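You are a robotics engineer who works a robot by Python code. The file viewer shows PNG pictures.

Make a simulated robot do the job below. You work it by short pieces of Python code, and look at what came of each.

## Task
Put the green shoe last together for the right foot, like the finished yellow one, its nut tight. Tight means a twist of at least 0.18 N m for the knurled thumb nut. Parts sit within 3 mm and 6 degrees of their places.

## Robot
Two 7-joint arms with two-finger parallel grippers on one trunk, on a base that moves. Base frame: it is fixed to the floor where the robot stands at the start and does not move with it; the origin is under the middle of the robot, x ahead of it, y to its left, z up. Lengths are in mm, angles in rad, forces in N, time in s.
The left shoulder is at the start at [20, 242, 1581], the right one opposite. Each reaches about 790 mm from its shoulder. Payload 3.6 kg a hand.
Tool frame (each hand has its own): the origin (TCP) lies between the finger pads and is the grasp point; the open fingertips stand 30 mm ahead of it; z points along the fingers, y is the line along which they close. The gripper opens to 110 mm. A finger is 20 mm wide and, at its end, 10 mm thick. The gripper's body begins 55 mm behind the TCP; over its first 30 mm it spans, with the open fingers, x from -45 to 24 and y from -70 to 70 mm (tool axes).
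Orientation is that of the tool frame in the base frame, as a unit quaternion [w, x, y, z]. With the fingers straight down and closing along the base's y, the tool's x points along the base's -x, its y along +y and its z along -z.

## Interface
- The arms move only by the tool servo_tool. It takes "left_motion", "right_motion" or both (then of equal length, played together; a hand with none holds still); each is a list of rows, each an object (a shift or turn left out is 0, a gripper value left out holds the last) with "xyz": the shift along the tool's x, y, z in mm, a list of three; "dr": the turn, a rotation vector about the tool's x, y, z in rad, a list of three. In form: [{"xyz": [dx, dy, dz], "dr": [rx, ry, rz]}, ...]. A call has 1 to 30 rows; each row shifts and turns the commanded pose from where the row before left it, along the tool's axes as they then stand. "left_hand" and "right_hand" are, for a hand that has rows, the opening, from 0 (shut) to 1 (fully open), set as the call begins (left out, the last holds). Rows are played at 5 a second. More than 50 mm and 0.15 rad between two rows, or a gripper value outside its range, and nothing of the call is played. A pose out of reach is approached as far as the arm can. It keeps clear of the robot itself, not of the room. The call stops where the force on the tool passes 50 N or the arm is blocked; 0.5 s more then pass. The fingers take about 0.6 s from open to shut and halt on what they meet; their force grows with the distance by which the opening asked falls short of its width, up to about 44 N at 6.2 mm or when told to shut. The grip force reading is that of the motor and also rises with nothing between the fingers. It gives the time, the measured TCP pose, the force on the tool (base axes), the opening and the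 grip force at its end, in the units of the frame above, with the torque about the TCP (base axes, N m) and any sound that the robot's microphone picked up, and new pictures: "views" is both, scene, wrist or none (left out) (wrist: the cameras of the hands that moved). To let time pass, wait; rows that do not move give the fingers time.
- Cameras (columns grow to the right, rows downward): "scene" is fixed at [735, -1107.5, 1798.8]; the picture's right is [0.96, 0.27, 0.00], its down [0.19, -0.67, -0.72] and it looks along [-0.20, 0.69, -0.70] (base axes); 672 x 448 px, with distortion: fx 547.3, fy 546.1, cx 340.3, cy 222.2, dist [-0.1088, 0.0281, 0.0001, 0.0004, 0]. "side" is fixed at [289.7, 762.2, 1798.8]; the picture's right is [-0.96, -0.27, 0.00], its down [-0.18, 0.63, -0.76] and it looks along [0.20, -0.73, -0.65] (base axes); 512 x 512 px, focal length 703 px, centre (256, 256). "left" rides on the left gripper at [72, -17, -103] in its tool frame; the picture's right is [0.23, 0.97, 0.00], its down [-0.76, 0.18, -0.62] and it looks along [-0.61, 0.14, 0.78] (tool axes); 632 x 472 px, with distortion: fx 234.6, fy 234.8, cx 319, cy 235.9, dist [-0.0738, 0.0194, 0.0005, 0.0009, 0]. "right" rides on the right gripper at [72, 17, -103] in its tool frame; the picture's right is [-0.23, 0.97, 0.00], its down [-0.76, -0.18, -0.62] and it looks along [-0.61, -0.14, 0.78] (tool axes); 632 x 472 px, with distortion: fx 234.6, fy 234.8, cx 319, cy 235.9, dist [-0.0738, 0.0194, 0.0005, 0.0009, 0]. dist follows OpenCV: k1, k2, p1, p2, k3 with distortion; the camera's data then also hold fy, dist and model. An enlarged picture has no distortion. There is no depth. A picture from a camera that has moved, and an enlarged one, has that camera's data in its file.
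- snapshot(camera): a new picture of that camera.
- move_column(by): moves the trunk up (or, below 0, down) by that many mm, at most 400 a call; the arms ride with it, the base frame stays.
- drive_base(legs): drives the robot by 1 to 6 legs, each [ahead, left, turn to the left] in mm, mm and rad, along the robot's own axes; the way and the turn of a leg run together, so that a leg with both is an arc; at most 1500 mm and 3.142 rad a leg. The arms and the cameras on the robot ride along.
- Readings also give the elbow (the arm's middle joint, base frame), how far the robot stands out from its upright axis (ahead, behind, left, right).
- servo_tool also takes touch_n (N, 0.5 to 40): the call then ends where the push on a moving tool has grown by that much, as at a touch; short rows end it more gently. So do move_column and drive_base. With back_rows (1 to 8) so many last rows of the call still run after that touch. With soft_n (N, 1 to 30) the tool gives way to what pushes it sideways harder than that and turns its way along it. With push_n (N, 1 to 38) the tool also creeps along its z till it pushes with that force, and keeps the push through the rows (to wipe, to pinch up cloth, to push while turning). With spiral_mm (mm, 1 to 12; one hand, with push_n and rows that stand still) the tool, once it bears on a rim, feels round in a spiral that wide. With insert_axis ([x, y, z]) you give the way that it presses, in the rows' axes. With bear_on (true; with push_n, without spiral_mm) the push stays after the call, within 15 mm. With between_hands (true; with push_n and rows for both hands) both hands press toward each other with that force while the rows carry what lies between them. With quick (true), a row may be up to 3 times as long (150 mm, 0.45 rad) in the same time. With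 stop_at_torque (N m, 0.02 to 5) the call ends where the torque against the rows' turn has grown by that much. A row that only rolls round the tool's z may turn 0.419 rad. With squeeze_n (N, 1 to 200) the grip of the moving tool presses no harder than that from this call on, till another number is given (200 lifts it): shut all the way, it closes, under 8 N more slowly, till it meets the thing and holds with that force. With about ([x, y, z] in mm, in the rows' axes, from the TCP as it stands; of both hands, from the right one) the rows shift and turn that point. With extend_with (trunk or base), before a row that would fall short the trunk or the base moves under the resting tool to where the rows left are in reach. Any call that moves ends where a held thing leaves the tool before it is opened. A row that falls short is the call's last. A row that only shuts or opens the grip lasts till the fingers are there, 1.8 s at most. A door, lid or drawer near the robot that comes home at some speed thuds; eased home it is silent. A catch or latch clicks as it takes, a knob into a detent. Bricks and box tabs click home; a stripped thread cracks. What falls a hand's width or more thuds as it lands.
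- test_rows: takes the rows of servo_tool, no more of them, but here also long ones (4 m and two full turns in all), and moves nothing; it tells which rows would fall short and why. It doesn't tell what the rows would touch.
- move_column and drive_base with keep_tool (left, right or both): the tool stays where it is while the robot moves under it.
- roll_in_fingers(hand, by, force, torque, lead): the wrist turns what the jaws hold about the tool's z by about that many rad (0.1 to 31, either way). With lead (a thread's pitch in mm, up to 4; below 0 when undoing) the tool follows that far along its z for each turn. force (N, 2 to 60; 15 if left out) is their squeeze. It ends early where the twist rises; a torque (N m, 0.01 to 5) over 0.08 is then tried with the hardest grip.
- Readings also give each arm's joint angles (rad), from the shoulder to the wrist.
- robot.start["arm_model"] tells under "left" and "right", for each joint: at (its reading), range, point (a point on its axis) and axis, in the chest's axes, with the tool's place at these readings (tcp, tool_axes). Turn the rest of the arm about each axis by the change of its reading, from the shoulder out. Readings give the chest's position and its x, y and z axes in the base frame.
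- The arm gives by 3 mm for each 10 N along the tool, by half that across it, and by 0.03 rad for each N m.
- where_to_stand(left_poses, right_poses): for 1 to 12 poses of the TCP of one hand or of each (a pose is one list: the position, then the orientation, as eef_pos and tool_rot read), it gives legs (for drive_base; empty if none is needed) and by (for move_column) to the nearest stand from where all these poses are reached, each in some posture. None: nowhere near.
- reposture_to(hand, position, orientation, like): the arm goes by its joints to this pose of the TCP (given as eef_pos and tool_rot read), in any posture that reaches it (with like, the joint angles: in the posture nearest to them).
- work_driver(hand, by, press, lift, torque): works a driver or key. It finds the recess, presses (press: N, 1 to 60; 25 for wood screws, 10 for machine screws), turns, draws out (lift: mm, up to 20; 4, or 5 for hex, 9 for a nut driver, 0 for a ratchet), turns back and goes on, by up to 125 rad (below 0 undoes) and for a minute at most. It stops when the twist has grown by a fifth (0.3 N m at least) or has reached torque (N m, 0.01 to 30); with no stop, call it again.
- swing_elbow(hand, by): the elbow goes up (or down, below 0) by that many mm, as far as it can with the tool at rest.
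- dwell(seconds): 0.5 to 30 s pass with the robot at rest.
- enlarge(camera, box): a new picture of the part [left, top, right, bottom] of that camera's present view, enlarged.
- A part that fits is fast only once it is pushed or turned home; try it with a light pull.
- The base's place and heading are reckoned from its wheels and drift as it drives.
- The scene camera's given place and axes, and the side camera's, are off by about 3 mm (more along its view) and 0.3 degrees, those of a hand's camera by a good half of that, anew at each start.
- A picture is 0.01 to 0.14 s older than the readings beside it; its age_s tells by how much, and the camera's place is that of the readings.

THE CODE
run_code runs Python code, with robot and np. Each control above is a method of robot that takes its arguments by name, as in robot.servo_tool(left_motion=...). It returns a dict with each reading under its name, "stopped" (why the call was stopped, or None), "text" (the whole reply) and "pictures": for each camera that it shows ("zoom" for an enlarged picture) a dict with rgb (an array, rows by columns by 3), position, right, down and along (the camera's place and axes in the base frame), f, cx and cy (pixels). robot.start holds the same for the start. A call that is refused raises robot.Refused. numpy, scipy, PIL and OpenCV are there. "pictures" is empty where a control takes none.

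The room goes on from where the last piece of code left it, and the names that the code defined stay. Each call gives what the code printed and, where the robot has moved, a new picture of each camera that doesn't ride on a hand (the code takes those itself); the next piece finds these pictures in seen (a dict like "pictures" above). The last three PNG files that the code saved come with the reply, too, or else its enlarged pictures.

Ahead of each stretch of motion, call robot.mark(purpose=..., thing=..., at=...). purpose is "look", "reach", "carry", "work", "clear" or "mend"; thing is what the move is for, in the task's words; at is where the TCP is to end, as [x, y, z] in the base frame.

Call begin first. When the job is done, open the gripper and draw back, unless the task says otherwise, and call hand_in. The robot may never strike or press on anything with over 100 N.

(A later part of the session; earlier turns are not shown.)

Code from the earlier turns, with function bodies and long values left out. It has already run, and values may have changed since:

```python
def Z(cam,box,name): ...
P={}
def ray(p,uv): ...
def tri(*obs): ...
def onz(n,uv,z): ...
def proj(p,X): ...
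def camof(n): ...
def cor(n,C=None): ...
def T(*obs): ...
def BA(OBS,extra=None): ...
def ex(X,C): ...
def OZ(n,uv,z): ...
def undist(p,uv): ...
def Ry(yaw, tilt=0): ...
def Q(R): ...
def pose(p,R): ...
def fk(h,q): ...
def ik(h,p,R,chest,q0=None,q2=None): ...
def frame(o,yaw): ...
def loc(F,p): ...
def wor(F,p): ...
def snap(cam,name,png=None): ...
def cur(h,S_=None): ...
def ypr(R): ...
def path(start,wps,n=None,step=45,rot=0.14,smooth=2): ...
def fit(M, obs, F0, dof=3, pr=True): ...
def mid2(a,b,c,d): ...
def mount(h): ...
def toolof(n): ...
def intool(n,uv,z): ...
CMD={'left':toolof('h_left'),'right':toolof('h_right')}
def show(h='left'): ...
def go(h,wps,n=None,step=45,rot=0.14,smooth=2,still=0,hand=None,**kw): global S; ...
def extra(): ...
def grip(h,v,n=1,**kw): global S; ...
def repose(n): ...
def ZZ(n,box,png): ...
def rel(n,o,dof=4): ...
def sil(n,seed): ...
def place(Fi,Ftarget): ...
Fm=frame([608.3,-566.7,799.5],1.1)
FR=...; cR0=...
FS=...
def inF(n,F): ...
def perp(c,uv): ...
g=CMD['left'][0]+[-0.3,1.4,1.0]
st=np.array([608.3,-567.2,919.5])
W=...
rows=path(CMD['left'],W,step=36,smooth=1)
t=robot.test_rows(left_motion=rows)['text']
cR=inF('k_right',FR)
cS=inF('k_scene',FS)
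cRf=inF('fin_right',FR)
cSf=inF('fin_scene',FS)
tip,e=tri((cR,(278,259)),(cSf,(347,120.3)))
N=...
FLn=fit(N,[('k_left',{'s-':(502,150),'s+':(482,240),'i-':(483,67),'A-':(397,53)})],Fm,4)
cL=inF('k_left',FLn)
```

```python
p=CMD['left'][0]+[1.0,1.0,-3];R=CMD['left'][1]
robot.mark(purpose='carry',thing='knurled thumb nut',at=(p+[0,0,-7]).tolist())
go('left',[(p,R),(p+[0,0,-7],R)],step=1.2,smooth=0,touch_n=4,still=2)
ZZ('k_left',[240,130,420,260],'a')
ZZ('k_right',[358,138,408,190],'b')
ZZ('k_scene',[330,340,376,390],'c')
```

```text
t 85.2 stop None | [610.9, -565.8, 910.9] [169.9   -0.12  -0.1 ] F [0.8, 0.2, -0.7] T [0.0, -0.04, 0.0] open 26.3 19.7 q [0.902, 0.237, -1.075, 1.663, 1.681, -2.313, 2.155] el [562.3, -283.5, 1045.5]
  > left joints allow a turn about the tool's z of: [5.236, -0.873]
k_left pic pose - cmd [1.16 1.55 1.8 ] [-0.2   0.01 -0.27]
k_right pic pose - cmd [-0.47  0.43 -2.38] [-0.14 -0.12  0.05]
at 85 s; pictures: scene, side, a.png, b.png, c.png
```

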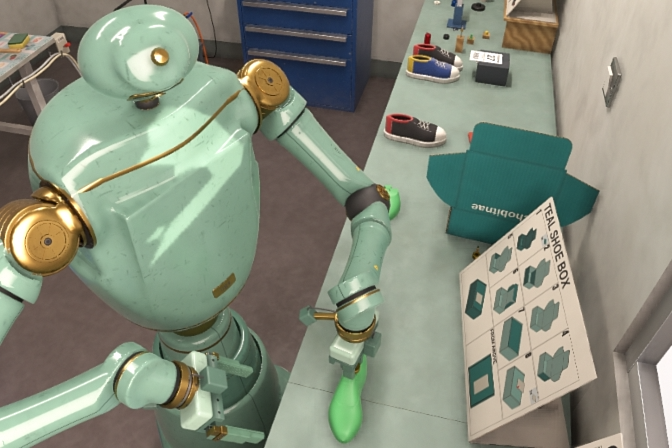

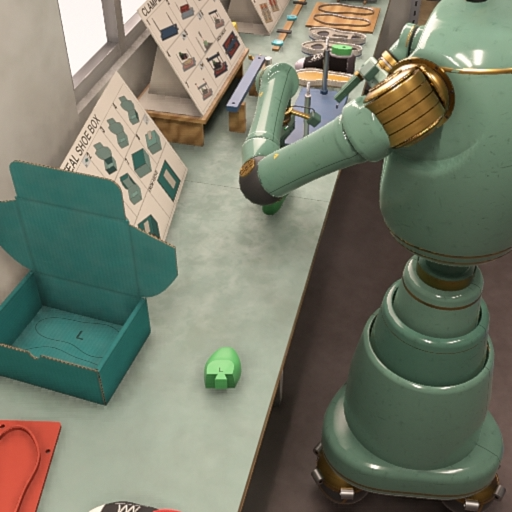

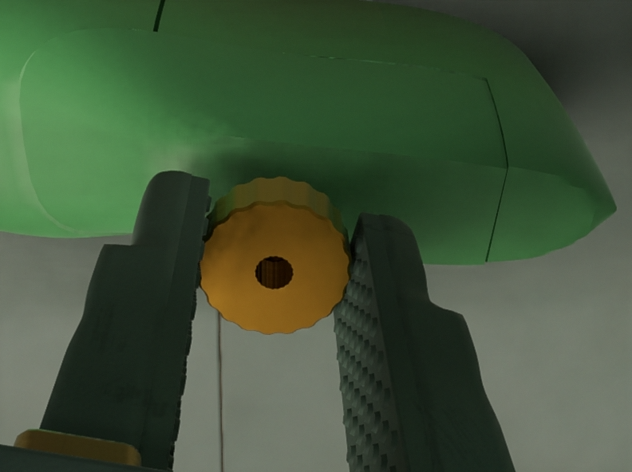

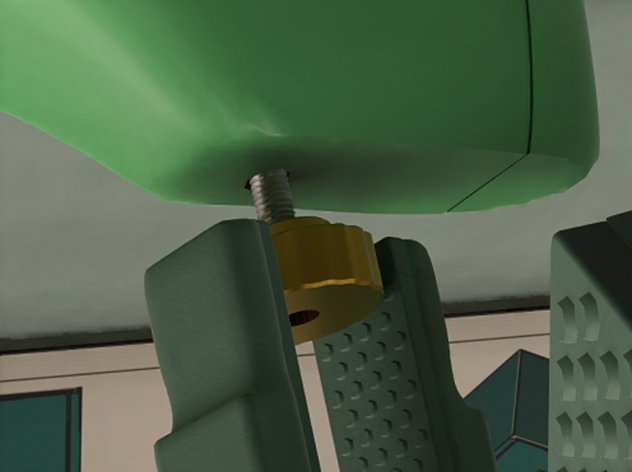

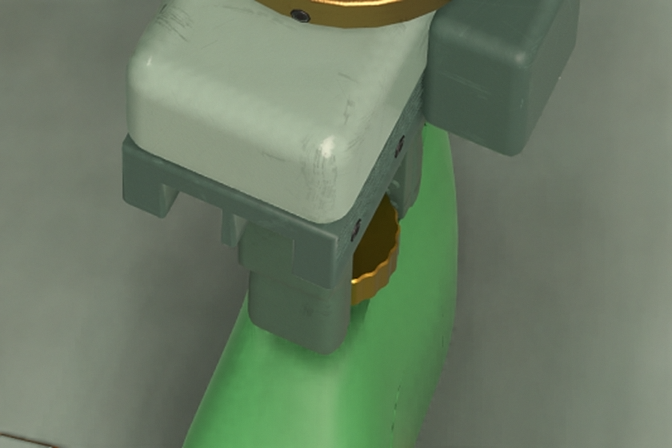

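```python
p,R=CMD['left']
robot.mark(purpose='work',thing='knurled thumb nut',at=(p+[0,0,-2]).tolist())
go('left',[(p+[0,0,-2],R)],step=0.5,smooth=0,touch_n=4,still=3)
ZZ('k_right',[358,138,408,190],'b')
```

```text
t 86.8 stop None | [610.8, -565.2, 908.0] [169.9   -0.12  -0.1 ] F [-0.6, -0.1, -0.3] T [0.02, 0.01, 0.01] open 26.3 19.5 q [0.899, 0.236, -1.075, 1.656, 1.67, -2.307, 2.147] el [559.8, -282.2, 1041.7]
  > left joints allow a turn about the tool's z of: [5.061, -0.873]
k_right pic pose - cmd [-0.46  0.43 -2.37] [-0.14 -0.12  0.05]
at 87 s; pictures: scene, side, b.png
```

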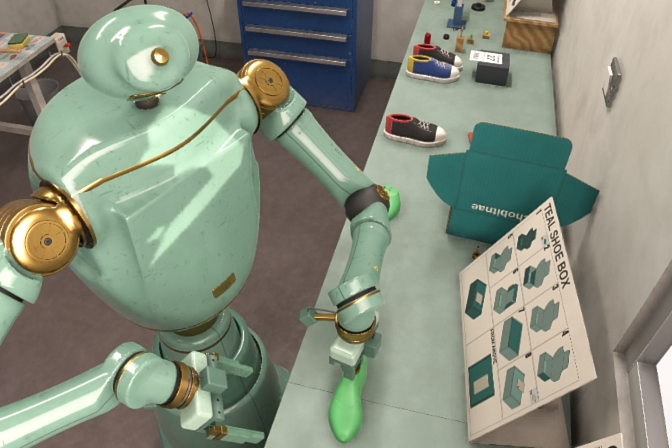

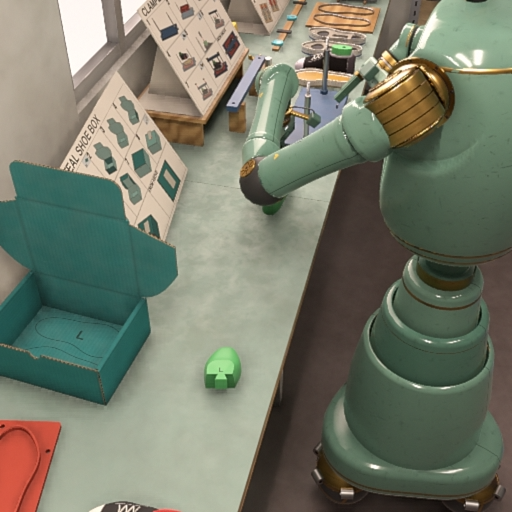

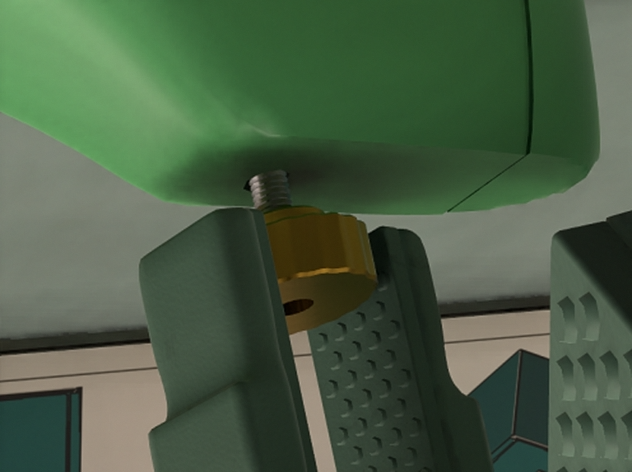

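```python
p,R=CMD['left']
robot.mark(purpose='work',thing='knurled thumb nut',at=(p+[0,0,-5]).tolist())
go('left',[(p+[0,0,-7],R)],step=0.7,smooth=0,touch_n=3,still=3)
ZZ('k_right',[358,138,408,190],'b')
ZZ('k_left',[260,150,380,240],'a')
```

```text
t 89.0 stop stopped in row 8 (left hand): the force on the tool changed by as much as was asked; the commanded pose now lies on the row's line, as far along as the tool got | [610.7, -565.8, 905.2] [169.9   -0.12  -0.1 ] F [-0.4, 1.3, 1.7] T [0.0, 0.02, 0.05] open 26.3 19.3 q [0.892, 0.234, -1.073, 1.648, 1.653, -2.295, 2.131] el [564.1, -287.2, 1040.5]
  > left joints allow a turn about the tool's z of: [5.061, -0.873]
  > stopped in row 8 (left hand): the force on the tool changed by as much as was asked; the commanded pose now lies on the row's line, as far along as the tool got
k_right pic pose - cmd [-0.66  0.53 -2.36] [-0.14 -0.11  0.05]
k_left pic pose - cmd [ 0.16  1.16 -0.67] [-0.06  0.08 -0.03]
at 89 s; pictures: scene, side, b.png, a.png
```

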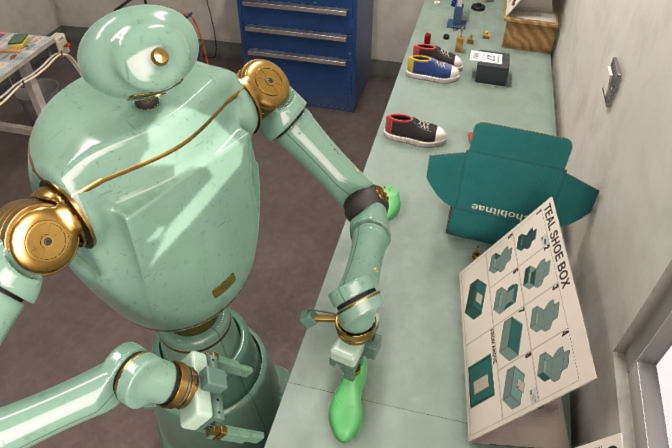

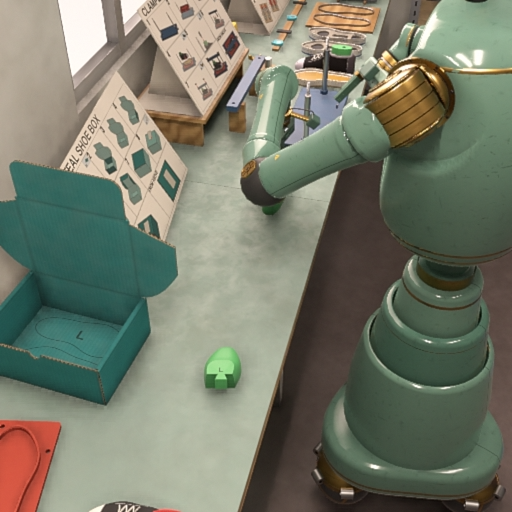

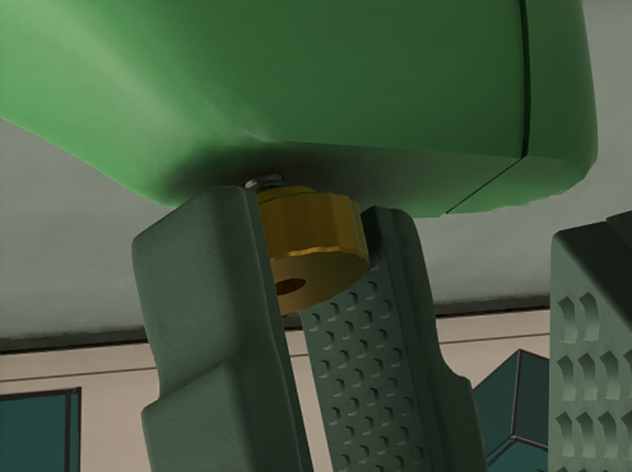

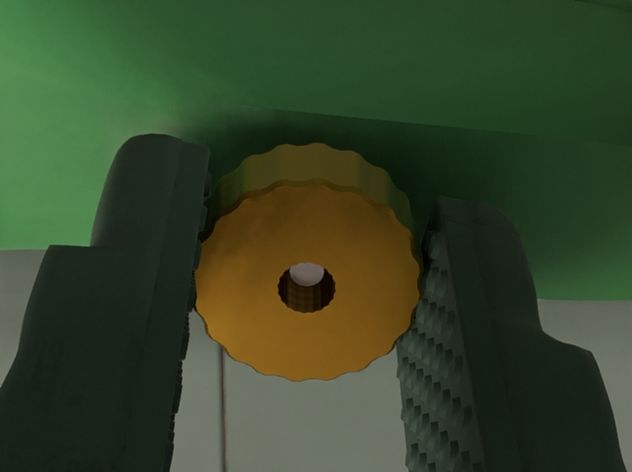

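```python
cR=inF('k_right',FR);print('before',perp(cR,(287,287)))
robot.mark(purpose='work',thing='knurled thumb nut',at=[610,-566,904])
S=robot.servo_tool(left_motion=[{'dr':[0,0,0.3]}]*16,push_n=3,stop_at_torque=0.12);show();extra()
CMD['left']=cur('left')
ZZ('k_right',[358,138,408,190],'b')
ZZ('k_left',[260,150,380,240],'a')
```

```text
before (array([-0.62,  0.78]), np.float64(-0.03), np.float64(86.9))
t 92.6 stop None | [611.6, -566.3, 904.0] [-104.95    0.      0.  ] F [-0.5, 0.9, 1.1] T [0.02, -0.03, 0.0] open 26.3 19.2 q [0.88, 0.225, -1.059, 1.644, 1.649, -2.316, -2.663] el [559.7, -285.4, 1040.5]
  > left joints allow a turn about the tool's z of: [0.349, -5.585]
k_right pic pose - cmd [-0.66  0.53 -2.36] [-0.14 -0.11  0.05]
k_left pic pose - cmd [0.68 0.09 0.21] [-0.03 -0.03 -0.07]
at 93 s; pictures: scene, side, b.png, a.png
```

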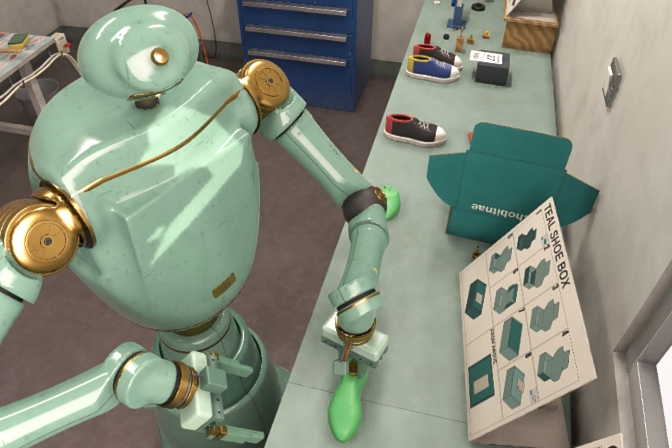

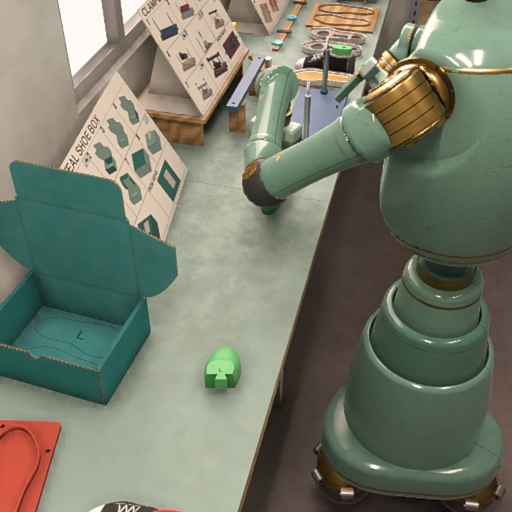

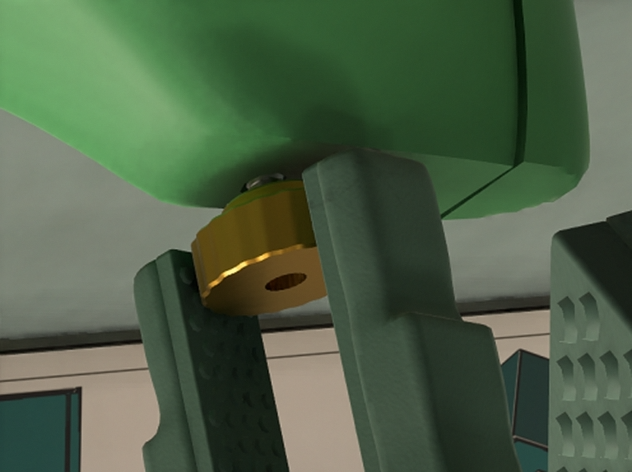

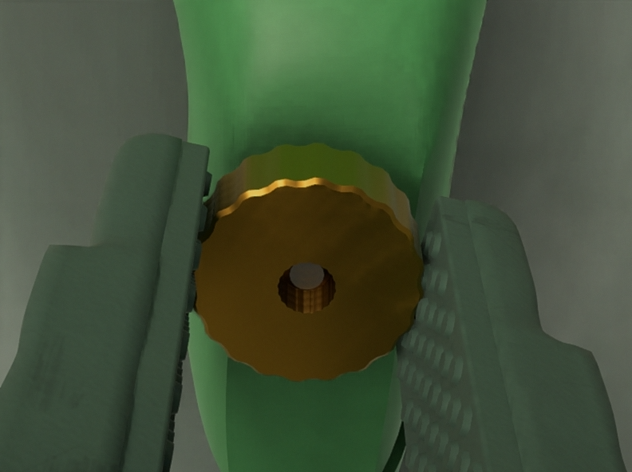

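```python
cR=inF('k_right',FR);print('after',perp(cR,(286,282)))
ZZ('k_scene',[310,340,390,445],'c')
for n in('fin_scene','k_scene'):
    c=inF(n,FS);q=np.array([onz(c,uv,12) for uv in sil(n,(315,340))])
    print([(y,((q[abs(q[:,1]-y)<1][:,0].min()+q[abs(q[:,1]-y)<1][:,0].max())/2).round(1)) for y in(-60,-70,-90,-110)])
q=[]
for uv in sil('asm_right',(250,200))[::12]:
    o,d=ray(cR0,uv)
    if uv[0]<330:
        x=6 if uv[1]>205 else -30
        print(uv,o+d*(x-o[0])/d[0])
```

```text
after (array([-0.62,  0.78]), np.float64(-0.03), np.float64(86.0))
[(-60, np.float64(1.4)), (-70, np.float64(2.9)), (-90, np.float64(5.4)), (-110, np.float64(8.4))]
[(-60, np.float64(0.1)), (-70, np.float64(1.7)), (-90, np.float64(3.8)), (-110, np.float64(6.3))]
[269 116] [-30.   -62.98  -1.88]
[257 117] [-30.   -67.52  -0.98]
[245 119] [-30.   -72.07   0.28]
[233 121] [-30.   -76.56   1.53]
[221 124] [-30.   -81.07   3.12]
[209 127] [-30.   -85.52   4.69]
[197 130] [-30.   -89.92   6.24]
[185 134] [-30.   -94.32   8.13]
[173 138] [-30.   -98.67   9.99]
[161 143] [ -30.   -103.03   12.18]
[149 148] [ -30.   -107.33   14.34]
[137 153] [ -30.   -111.58   16.47]
[125 159] [ -30.   -115.82   18.92]
[113 167] [ -30.   -120.12   22.01]
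[102 176] [ -30.   -124.09   25.36]
[ 94 188] [ -30.   -127.23   29.58]
[ 93 200] [ -30.   -128.16   33.56]
[ 95 212] [   6.   -115.26   11.33]
[ 98 224] [   6.   -114.89   15.78]
[105 236] [   6.   -113.08   20.12]
[114 248] [   6.   -110.55   24.41]
[125 260] [   6.   -107.29   28.68]
[137 268] [   6.   -103.4    31.45]
[149 274] [  6.   -99.37  33.48]
[161 280] [  6.   -95.3   35.52]
[173 285] [  6.   -91.13  37.21]
[185 290] [  6.   -86.94  38.91]
[197 294] [  6.   -82.64  40.23]
[209 298] [  6.   -78.3   41.58]
[221 301] [  6.   -73.86  42.55]
[233 305] [  6.   -69.44  43.91]
[245 310] [  6.   -65.06  45.67]
[257 316] [  6.   -60.72  47.84]
[269 319] [  6.   -56.12  48.85]
[281 320] [  6.   -51.32  49.09]
[293 320] [  6.   -46.39  48.95]
[305 320] [  6.   -41.41  48.8 ]
[317 319] [  6.   -36.3   48.25]
[329 318] [  6.   -31.12  47.69]
[329 123] [-30.   -40.45  -1.97]
[317 120] [-30.   -44.93  -2.56]
[305 118] [-30.   -49.44  -2.77]
[293 117] [-30.   -53.98  -2.59]
[281 116] [-30.   -58.47  -2.42]
at 93 s; pictures: c.png
```

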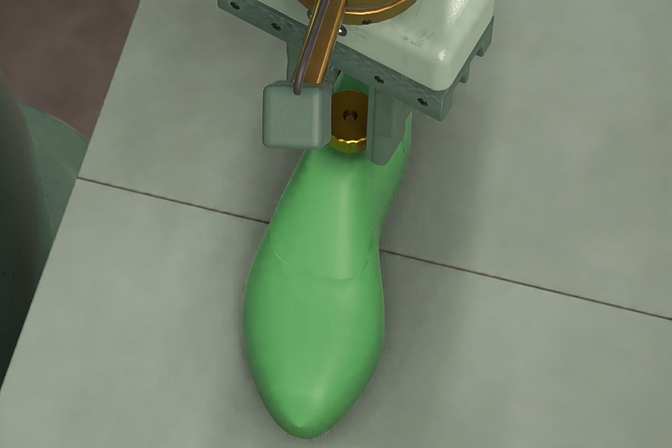

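```python
CMD['right']=(CMD['right'][0],CMD['right'][1])
Rh=CMD['right'][1]
ph=wor(FR,[2,-68,35])-np.array([12.2,7,-27.7]);print(ph)
W=[(ph+[-25,-14,38],Rh),(ph+[0,0,10],Rh)]
t=robot.test_rows(right_motion=path(CMD['right'],W,step=25,smooth=1))['text'];print(t)
if 'every row' in t:
    robot.mark(purpose='reach',thing='green shoe last',at=ph.tolist())
    go('right',W,step=25,smooth=1,hand=0.0)
    ZZ('k_scene',[270,320,400,448],'c')
    ZZ('k_right',[230,130,480,300],'b')
```

```text
[ 603.03 -640.69  863.7 ]
every row is in reach
t 94.9 stop None | [601.8, -641.4, 871.7] [-150.12   34.81   20.66] F [0.1, 0.3, -0.6] T [0.0, -0.03, 0.02] open 0.0 30.5 q [0.593, 0.531, -1.061, 1.864, 0.806, -1.014, 0.497] el [250.3, -881.5, 1009.2]
  > right joints allow a turn about the tool's z of: [2.793, -5.236]
k_right pic pose - cmd [-2.4  -0.39 -2.94] [-0.1  -0.26  0.4 ]
at 95 s; pictures: scene, side, c.png, b.png
```

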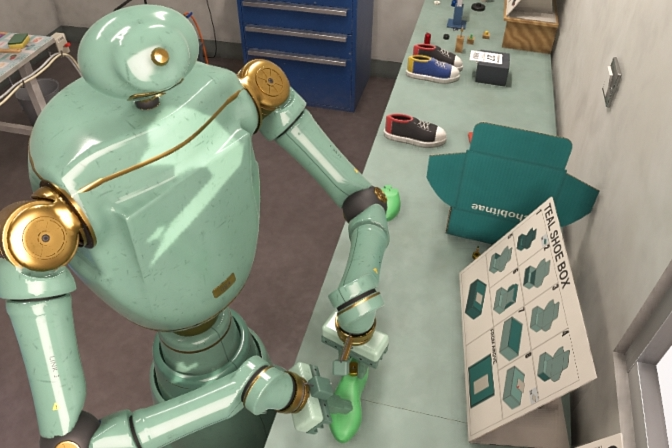

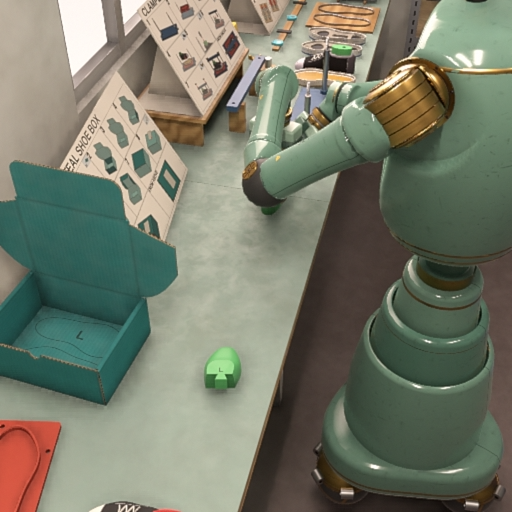

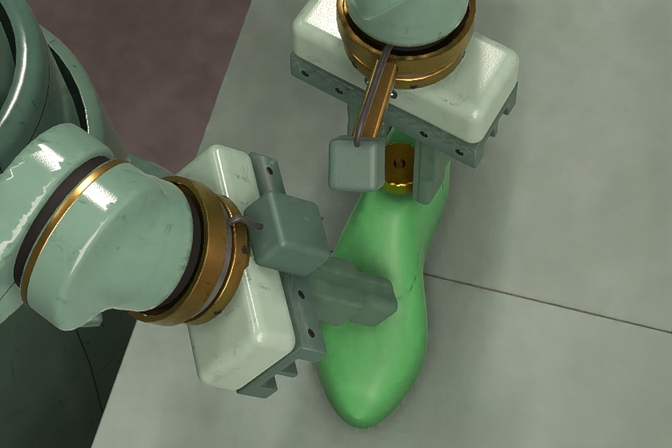

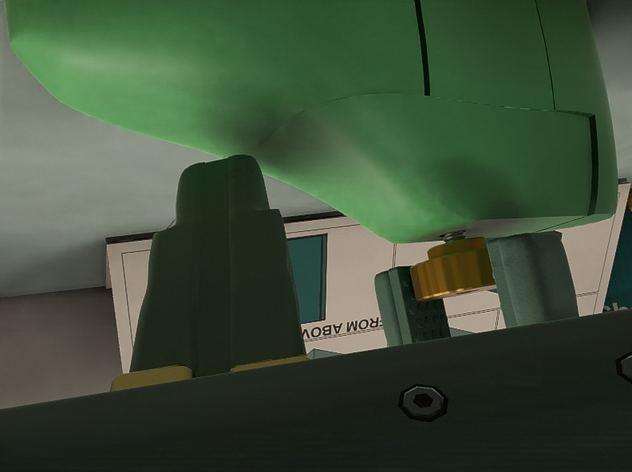

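```python
robot.mark(purpose='work',thing='green shoe last',at=ph.tolist())
go('right',[(ph+[0,0,-6],Rh)],step=1.5,smooth=0,touch_n=5)
if S['stopped']:
    ax=(Rh.T@np.array([0,0,-1.])).tolist()
    S=robot.servo_tool(right_motion=[{'xyz':[0,0,0]}]*4,push_n=10,insert_axis=ax,bear_on=True);show('right');extra();show('left')
CMD['right']=cur('right')
ZZ('k_right',[230,130,480,300],'b')
```

```text
t 96.7 stop stopped in row 7 (right hand): the force on the tool changed by as much as was asked; the commanded pose now lies on the row's line, as far along as the tool got | [602.0, -639.3, 867.4] [-150.36   34.98   20.99] F [0.3, 0.3, 1.7] T [0.02, -0.01, -0.02] open 0.0 31.0 q [0.588, 0.527, -1.061, 1.852, 0.798, -0.993, 0.487] el [255.2, -880.5, 1007.6]
  > right joints allow a turn about the tool's z of: [2.793, -5.236]
  > stopped in row 7 (right hand): the force on the tool changed by as much as was asked; the commanded pose now lies on the row's line, as far along as the tool got
t 97.6 stop None | [602.1, -639.2, 867.3] [-149.95   35.3    20.79] F [-1.1, -0.2, 9.3] T [0.14, -0.01, -0.02] open 0.0 29.9 q [0.585, 0.527, -1.061, 1.85, 0.785, -0.986, 0.483] el [253.9, -880.6, 1007.7]
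  > right joints allow a turn about the tool's z of: [2.793, -5.236]
t 97.6 stop None | [611.6, -566.4, 904.0] [-104.79    0.07   -0.09] F [1.8, -0.9, 0.4] T [-0.02, -0.03, 0.0] open 26.3 19.5 q [0.878, 0.223, -1.058, 1.642, 1.648, -2.314, -2.663] el [560.5, -285.0, 1042.4]
k_right pic pose - cmd [ 0.97 -0.7   1.3 ] [ 0.17  0.09 -0.07]
at 98 s; pictures: scene, side, b.png
```

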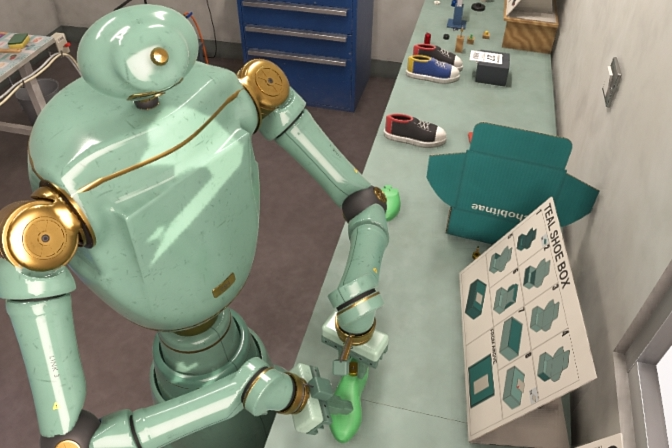

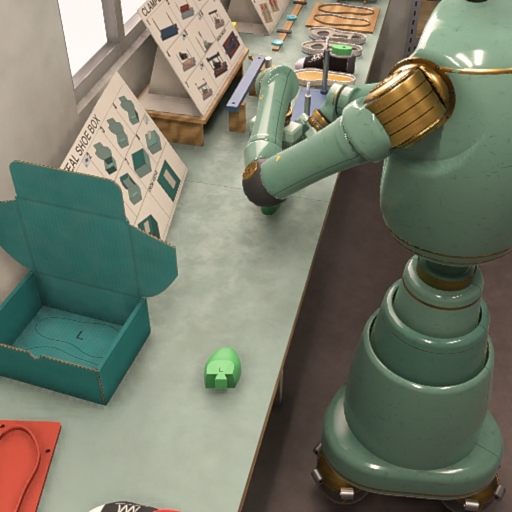

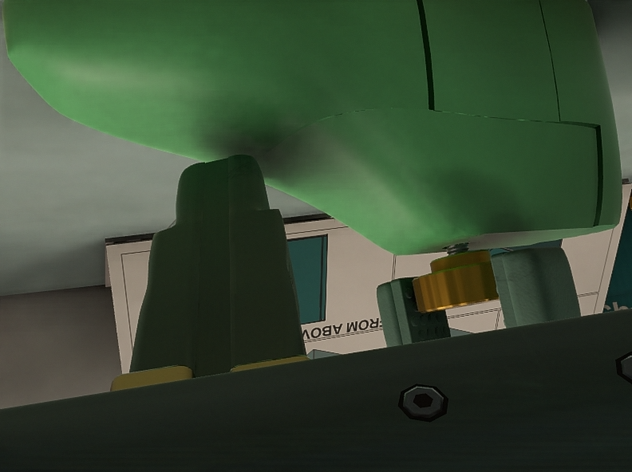

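```python
robot.mark(purpose='work',thing='knurled thumb nut',at=[611,-566,900])
S=robot.roll_in_fingers(hand='left',by=31,force=15,torque=0.27,lead=1.0);show();extra();show('right')
CMD['left']=cur('left');CMD['right']=cur('right')
ZZ('k_right',[360,190,470,270],'b')
ZZ('k_left',[260,150,380,240],'a')
ZZ('k_scene',[310,340,390,445],'c')
```

```text
t 157.6 stop the twist at the wrist rose to the torque asked for | [613.7, -565.8, 899.3] [31.94 -0.17  0.19] F [0.3, 0.2, 0.2] T [0.06, 0.01, -0.01] open 41.5 0.2 q [1.326, 0.318, -1.646, 1.625, 1.756, -1.698, -0.37] el [622.9, -281.5, 1146.6]
  > fingers rolled: 20.577
  > strokes: 10
  > stopped: the twist at the wrist rose to the torque asked for
t 157.6 stop the twist at the wrist rose to the torque asked for | [601.7, -639.1, 867.1] [-149.8    35.27   20.82] F [-1.8, 0.1, 10.0] T [0.13, -0.05, 0.06] open 0.0 30.4 q [0.583, 0.527, -1.061, 1.85, 0.784, -0.986, 0.483] el [253.9, -880.6, 1007.7]
k_right pic pose - cmd [ 0.96 -0.64  1.26] [ 0.08  0.13 -0.08]
k_left pic pose - cmd [ 0.92  0.76 -0.08] [ 0.1  -0.04 -0.  ]
at 158 s; pictures: scene, side, b.png, a.png, c.png
```

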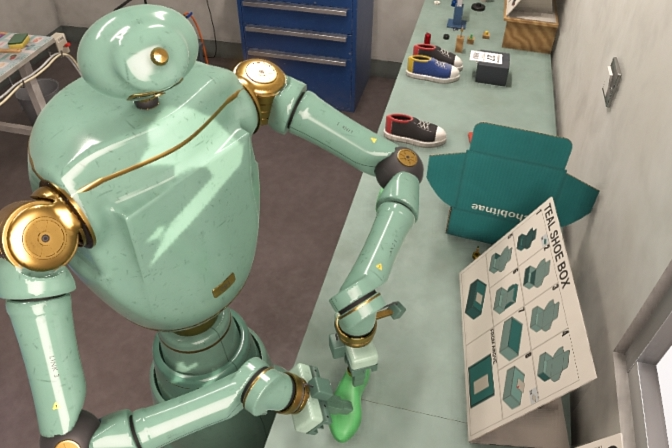

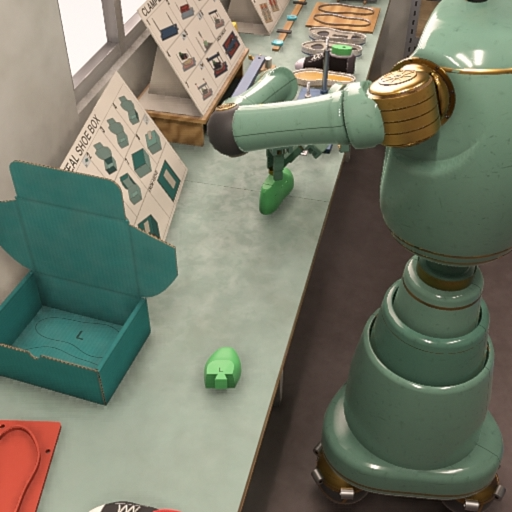

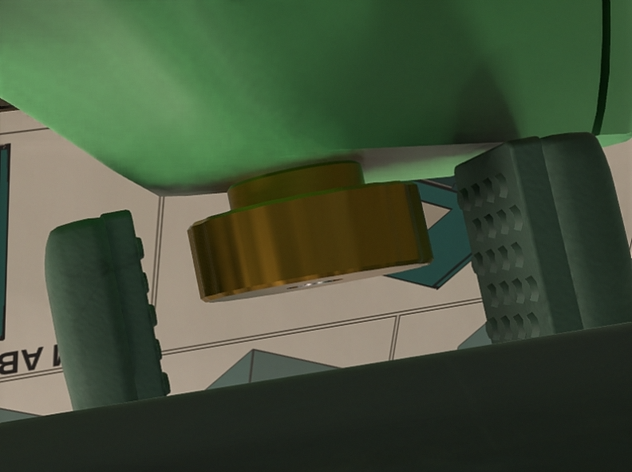

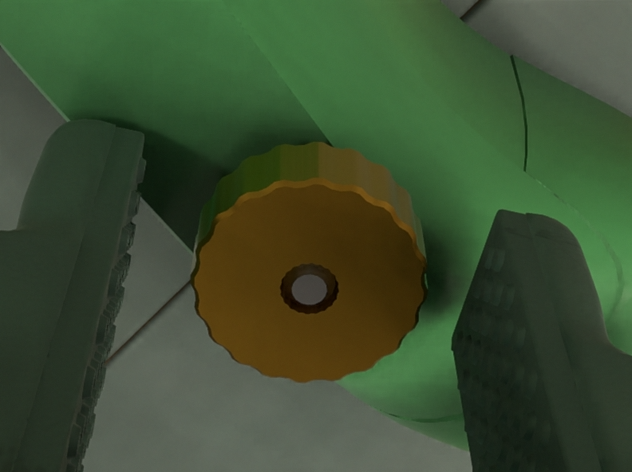

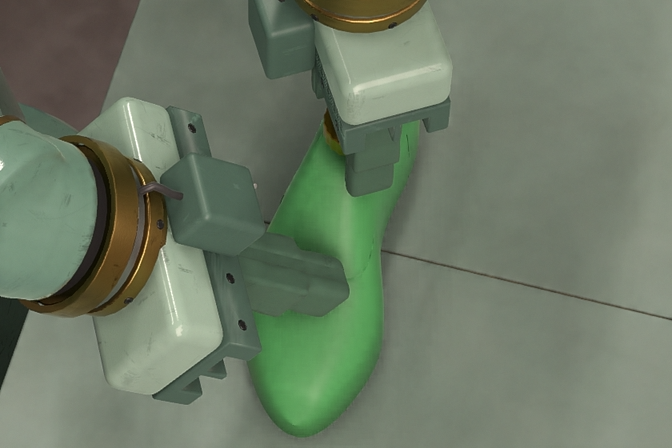

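```python
pl,Rl=CMD['left'];pr,Rr_=CMD['right']
lr=path(CMD['left'],[(pl+[0,0,35],Rl),(pl+[-5,35,100],Rl)],n=7,smooth=1)
rr=path(CMD['right'],[(pr+[-5,-3,25],Rr_),(pr+[-110,-65,105],Rr_)],n=7,smooth=1)
t=robot.test_rows(left_motion=lr,right_motion=rr)['text'];print(t)
if 'every row' in t:
    robot.mark(purpose='clear',thing='green shoe last',at=(pl+[-5,35,100]).tolist())
    S=robot.servo_tool(left_motion=lr[:1],right_motion=rr[:1]);extra()
    if not S['stopped']:
        S=robot.servo_tool(left_motion=lr[1:],right_motion=rr[1:],left_hand=1.0,right_hand=1.0);show();show('right');extra()
    CMD['left']=cur('left');CMD['right']=cur('right')
    ZZ('e_right',[260,60,440,200],'a')
    ZZ('e_scene',[310,340,390,445],'b')
    ZZ('e_side',[245,155,310,220],'c')
```

```text
every row is in reach
  > left joints allow a turn about the tool's z of: [2.618, -3.491]
  > right joints allow a turn about the tool's z of: [2.967, -5.236]
t 159.9 stop None | [609.7, -532.0, 1001.4] [31.94 -0.25  0.05] F [-0.6, 0.2, -0.1] T [-0.01, -0.02, -0.01] open 110.2 0.1 q [1.548, 0.457, -1.618, 1.874, 2.018, -1.824, -0.234] el [642.5, -244.0, 1211.1]
t 159.9 stop None | [493.0, -703.1, 967.3] [-149.92   34.93   20.25] F [0.0, 0.5, -0.1] T [0.01, -0.01, 0.05] open 110.0 0.1 q [0.515, 0.984, -0.923, 2.421, 0.962, -1.136, 0.681] el [166.6, -966.0, 1081.8]
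  > left joints allow a turn about the tool's z of: [3.142, -3.84]
  > right joints allow a turn about the tool's z of: [2.793, -4.712]
e_right pic pose - cmd [-1.26 -0.19  0.87] [ 0.06 -0.09  0.05]
at 160 s; pictures: scene, side, a.png, b.png, c.png
```

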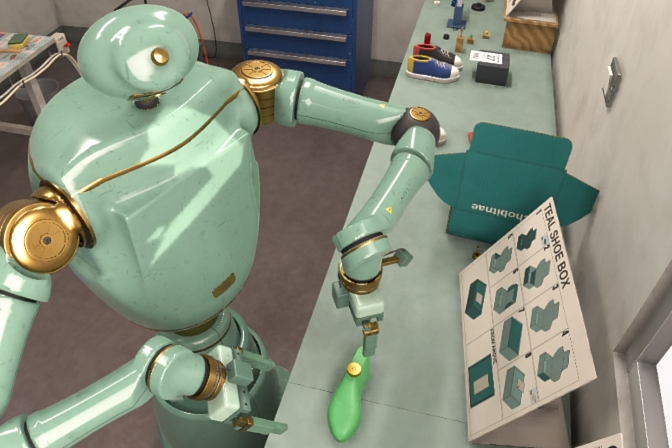

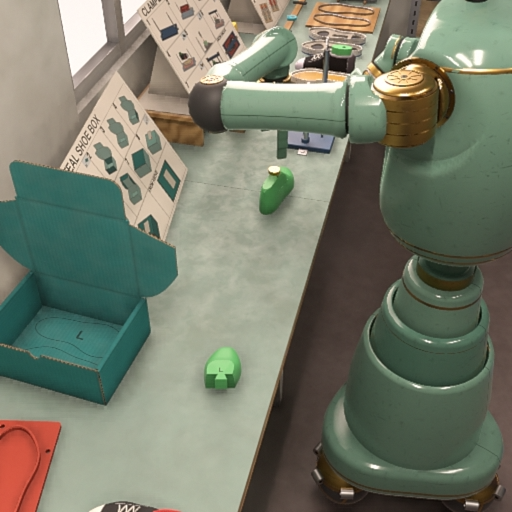

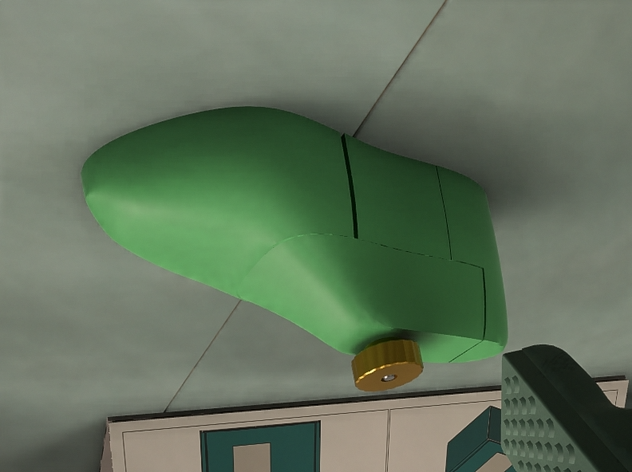

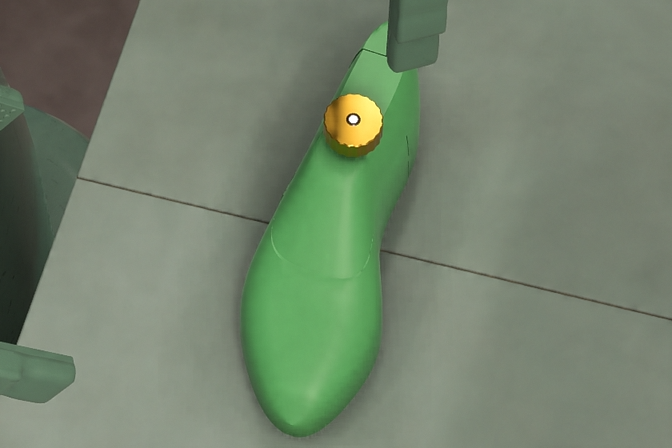

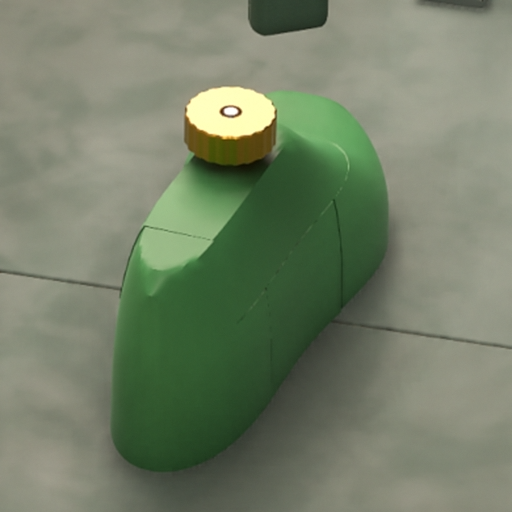

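```python
c=cor('e_right');o,d=ray(c,(352,190));Xs=o+d*(585-o[0])/d[0];print(Xs)
p=snap('right','e0');u=proj(p,Xs);print(u)
ZZ('e2_right',[u[0]-26,u[1]-20,u[0]+26,u[1]+22],'a')
im=P['e2_right']['rgb'][...,1].astype(float);c=cor('e2_right');sc=((Xs-c['position'])@c['along'])/c['f']
for r in(130,200,270,330):
    row=im[r-1:r+2].mean(0);i=200+row[200:430].argmin();bg=(row[i-25]+row[i+25])/2
    print(r,i,((row[i-25:i+25]<(bg+row[i])/2).sum()*sc/abs(d[0]/np.hypot(*d[:2]))).round(2),'mm')
print('nut',T(('e_scene',(353,119)),('e_side',(231,111))))
snap('left','e','b');
u=proj(P['e_left'],[630,-590,830]);ZZ('e2_left',[u[0]-70,u[1]-50,u[0]+70,u[1]+55],'b')
```

```text
[ 585.   -587.58  821.27]
[362.23 111.41]
e2_right pic pose - cmd [-1.26 -0.19  0.87] [ 0.06 -0.09  0.05]
130 289 1.98 mm
200 302 1.84 mm
270 311 1.98 mm
330 318 1.84 mm
nut (array([ 617.49, -570.81,  881.75]), array([0.08, 0.08]))
e2_left pic pose - cmd [1.   1.22 0.2 ] [0.08 0.04 0.06]
at 160 s; pictures: a.png, b.png
```

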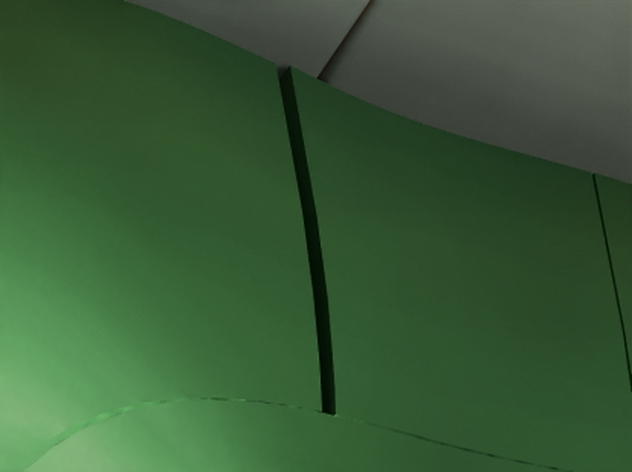

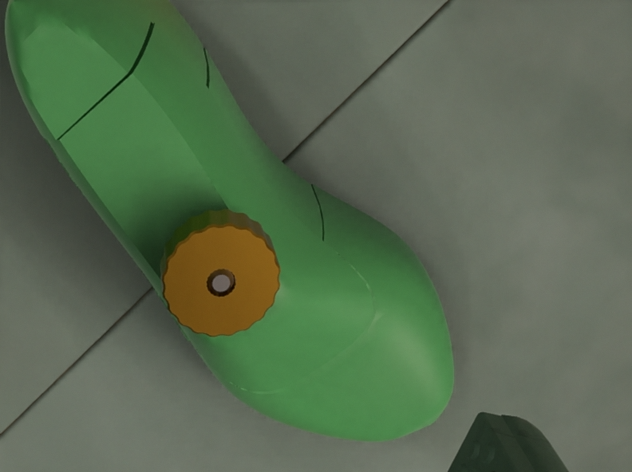

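Request:
hand_in()

```text
Handed in.
```

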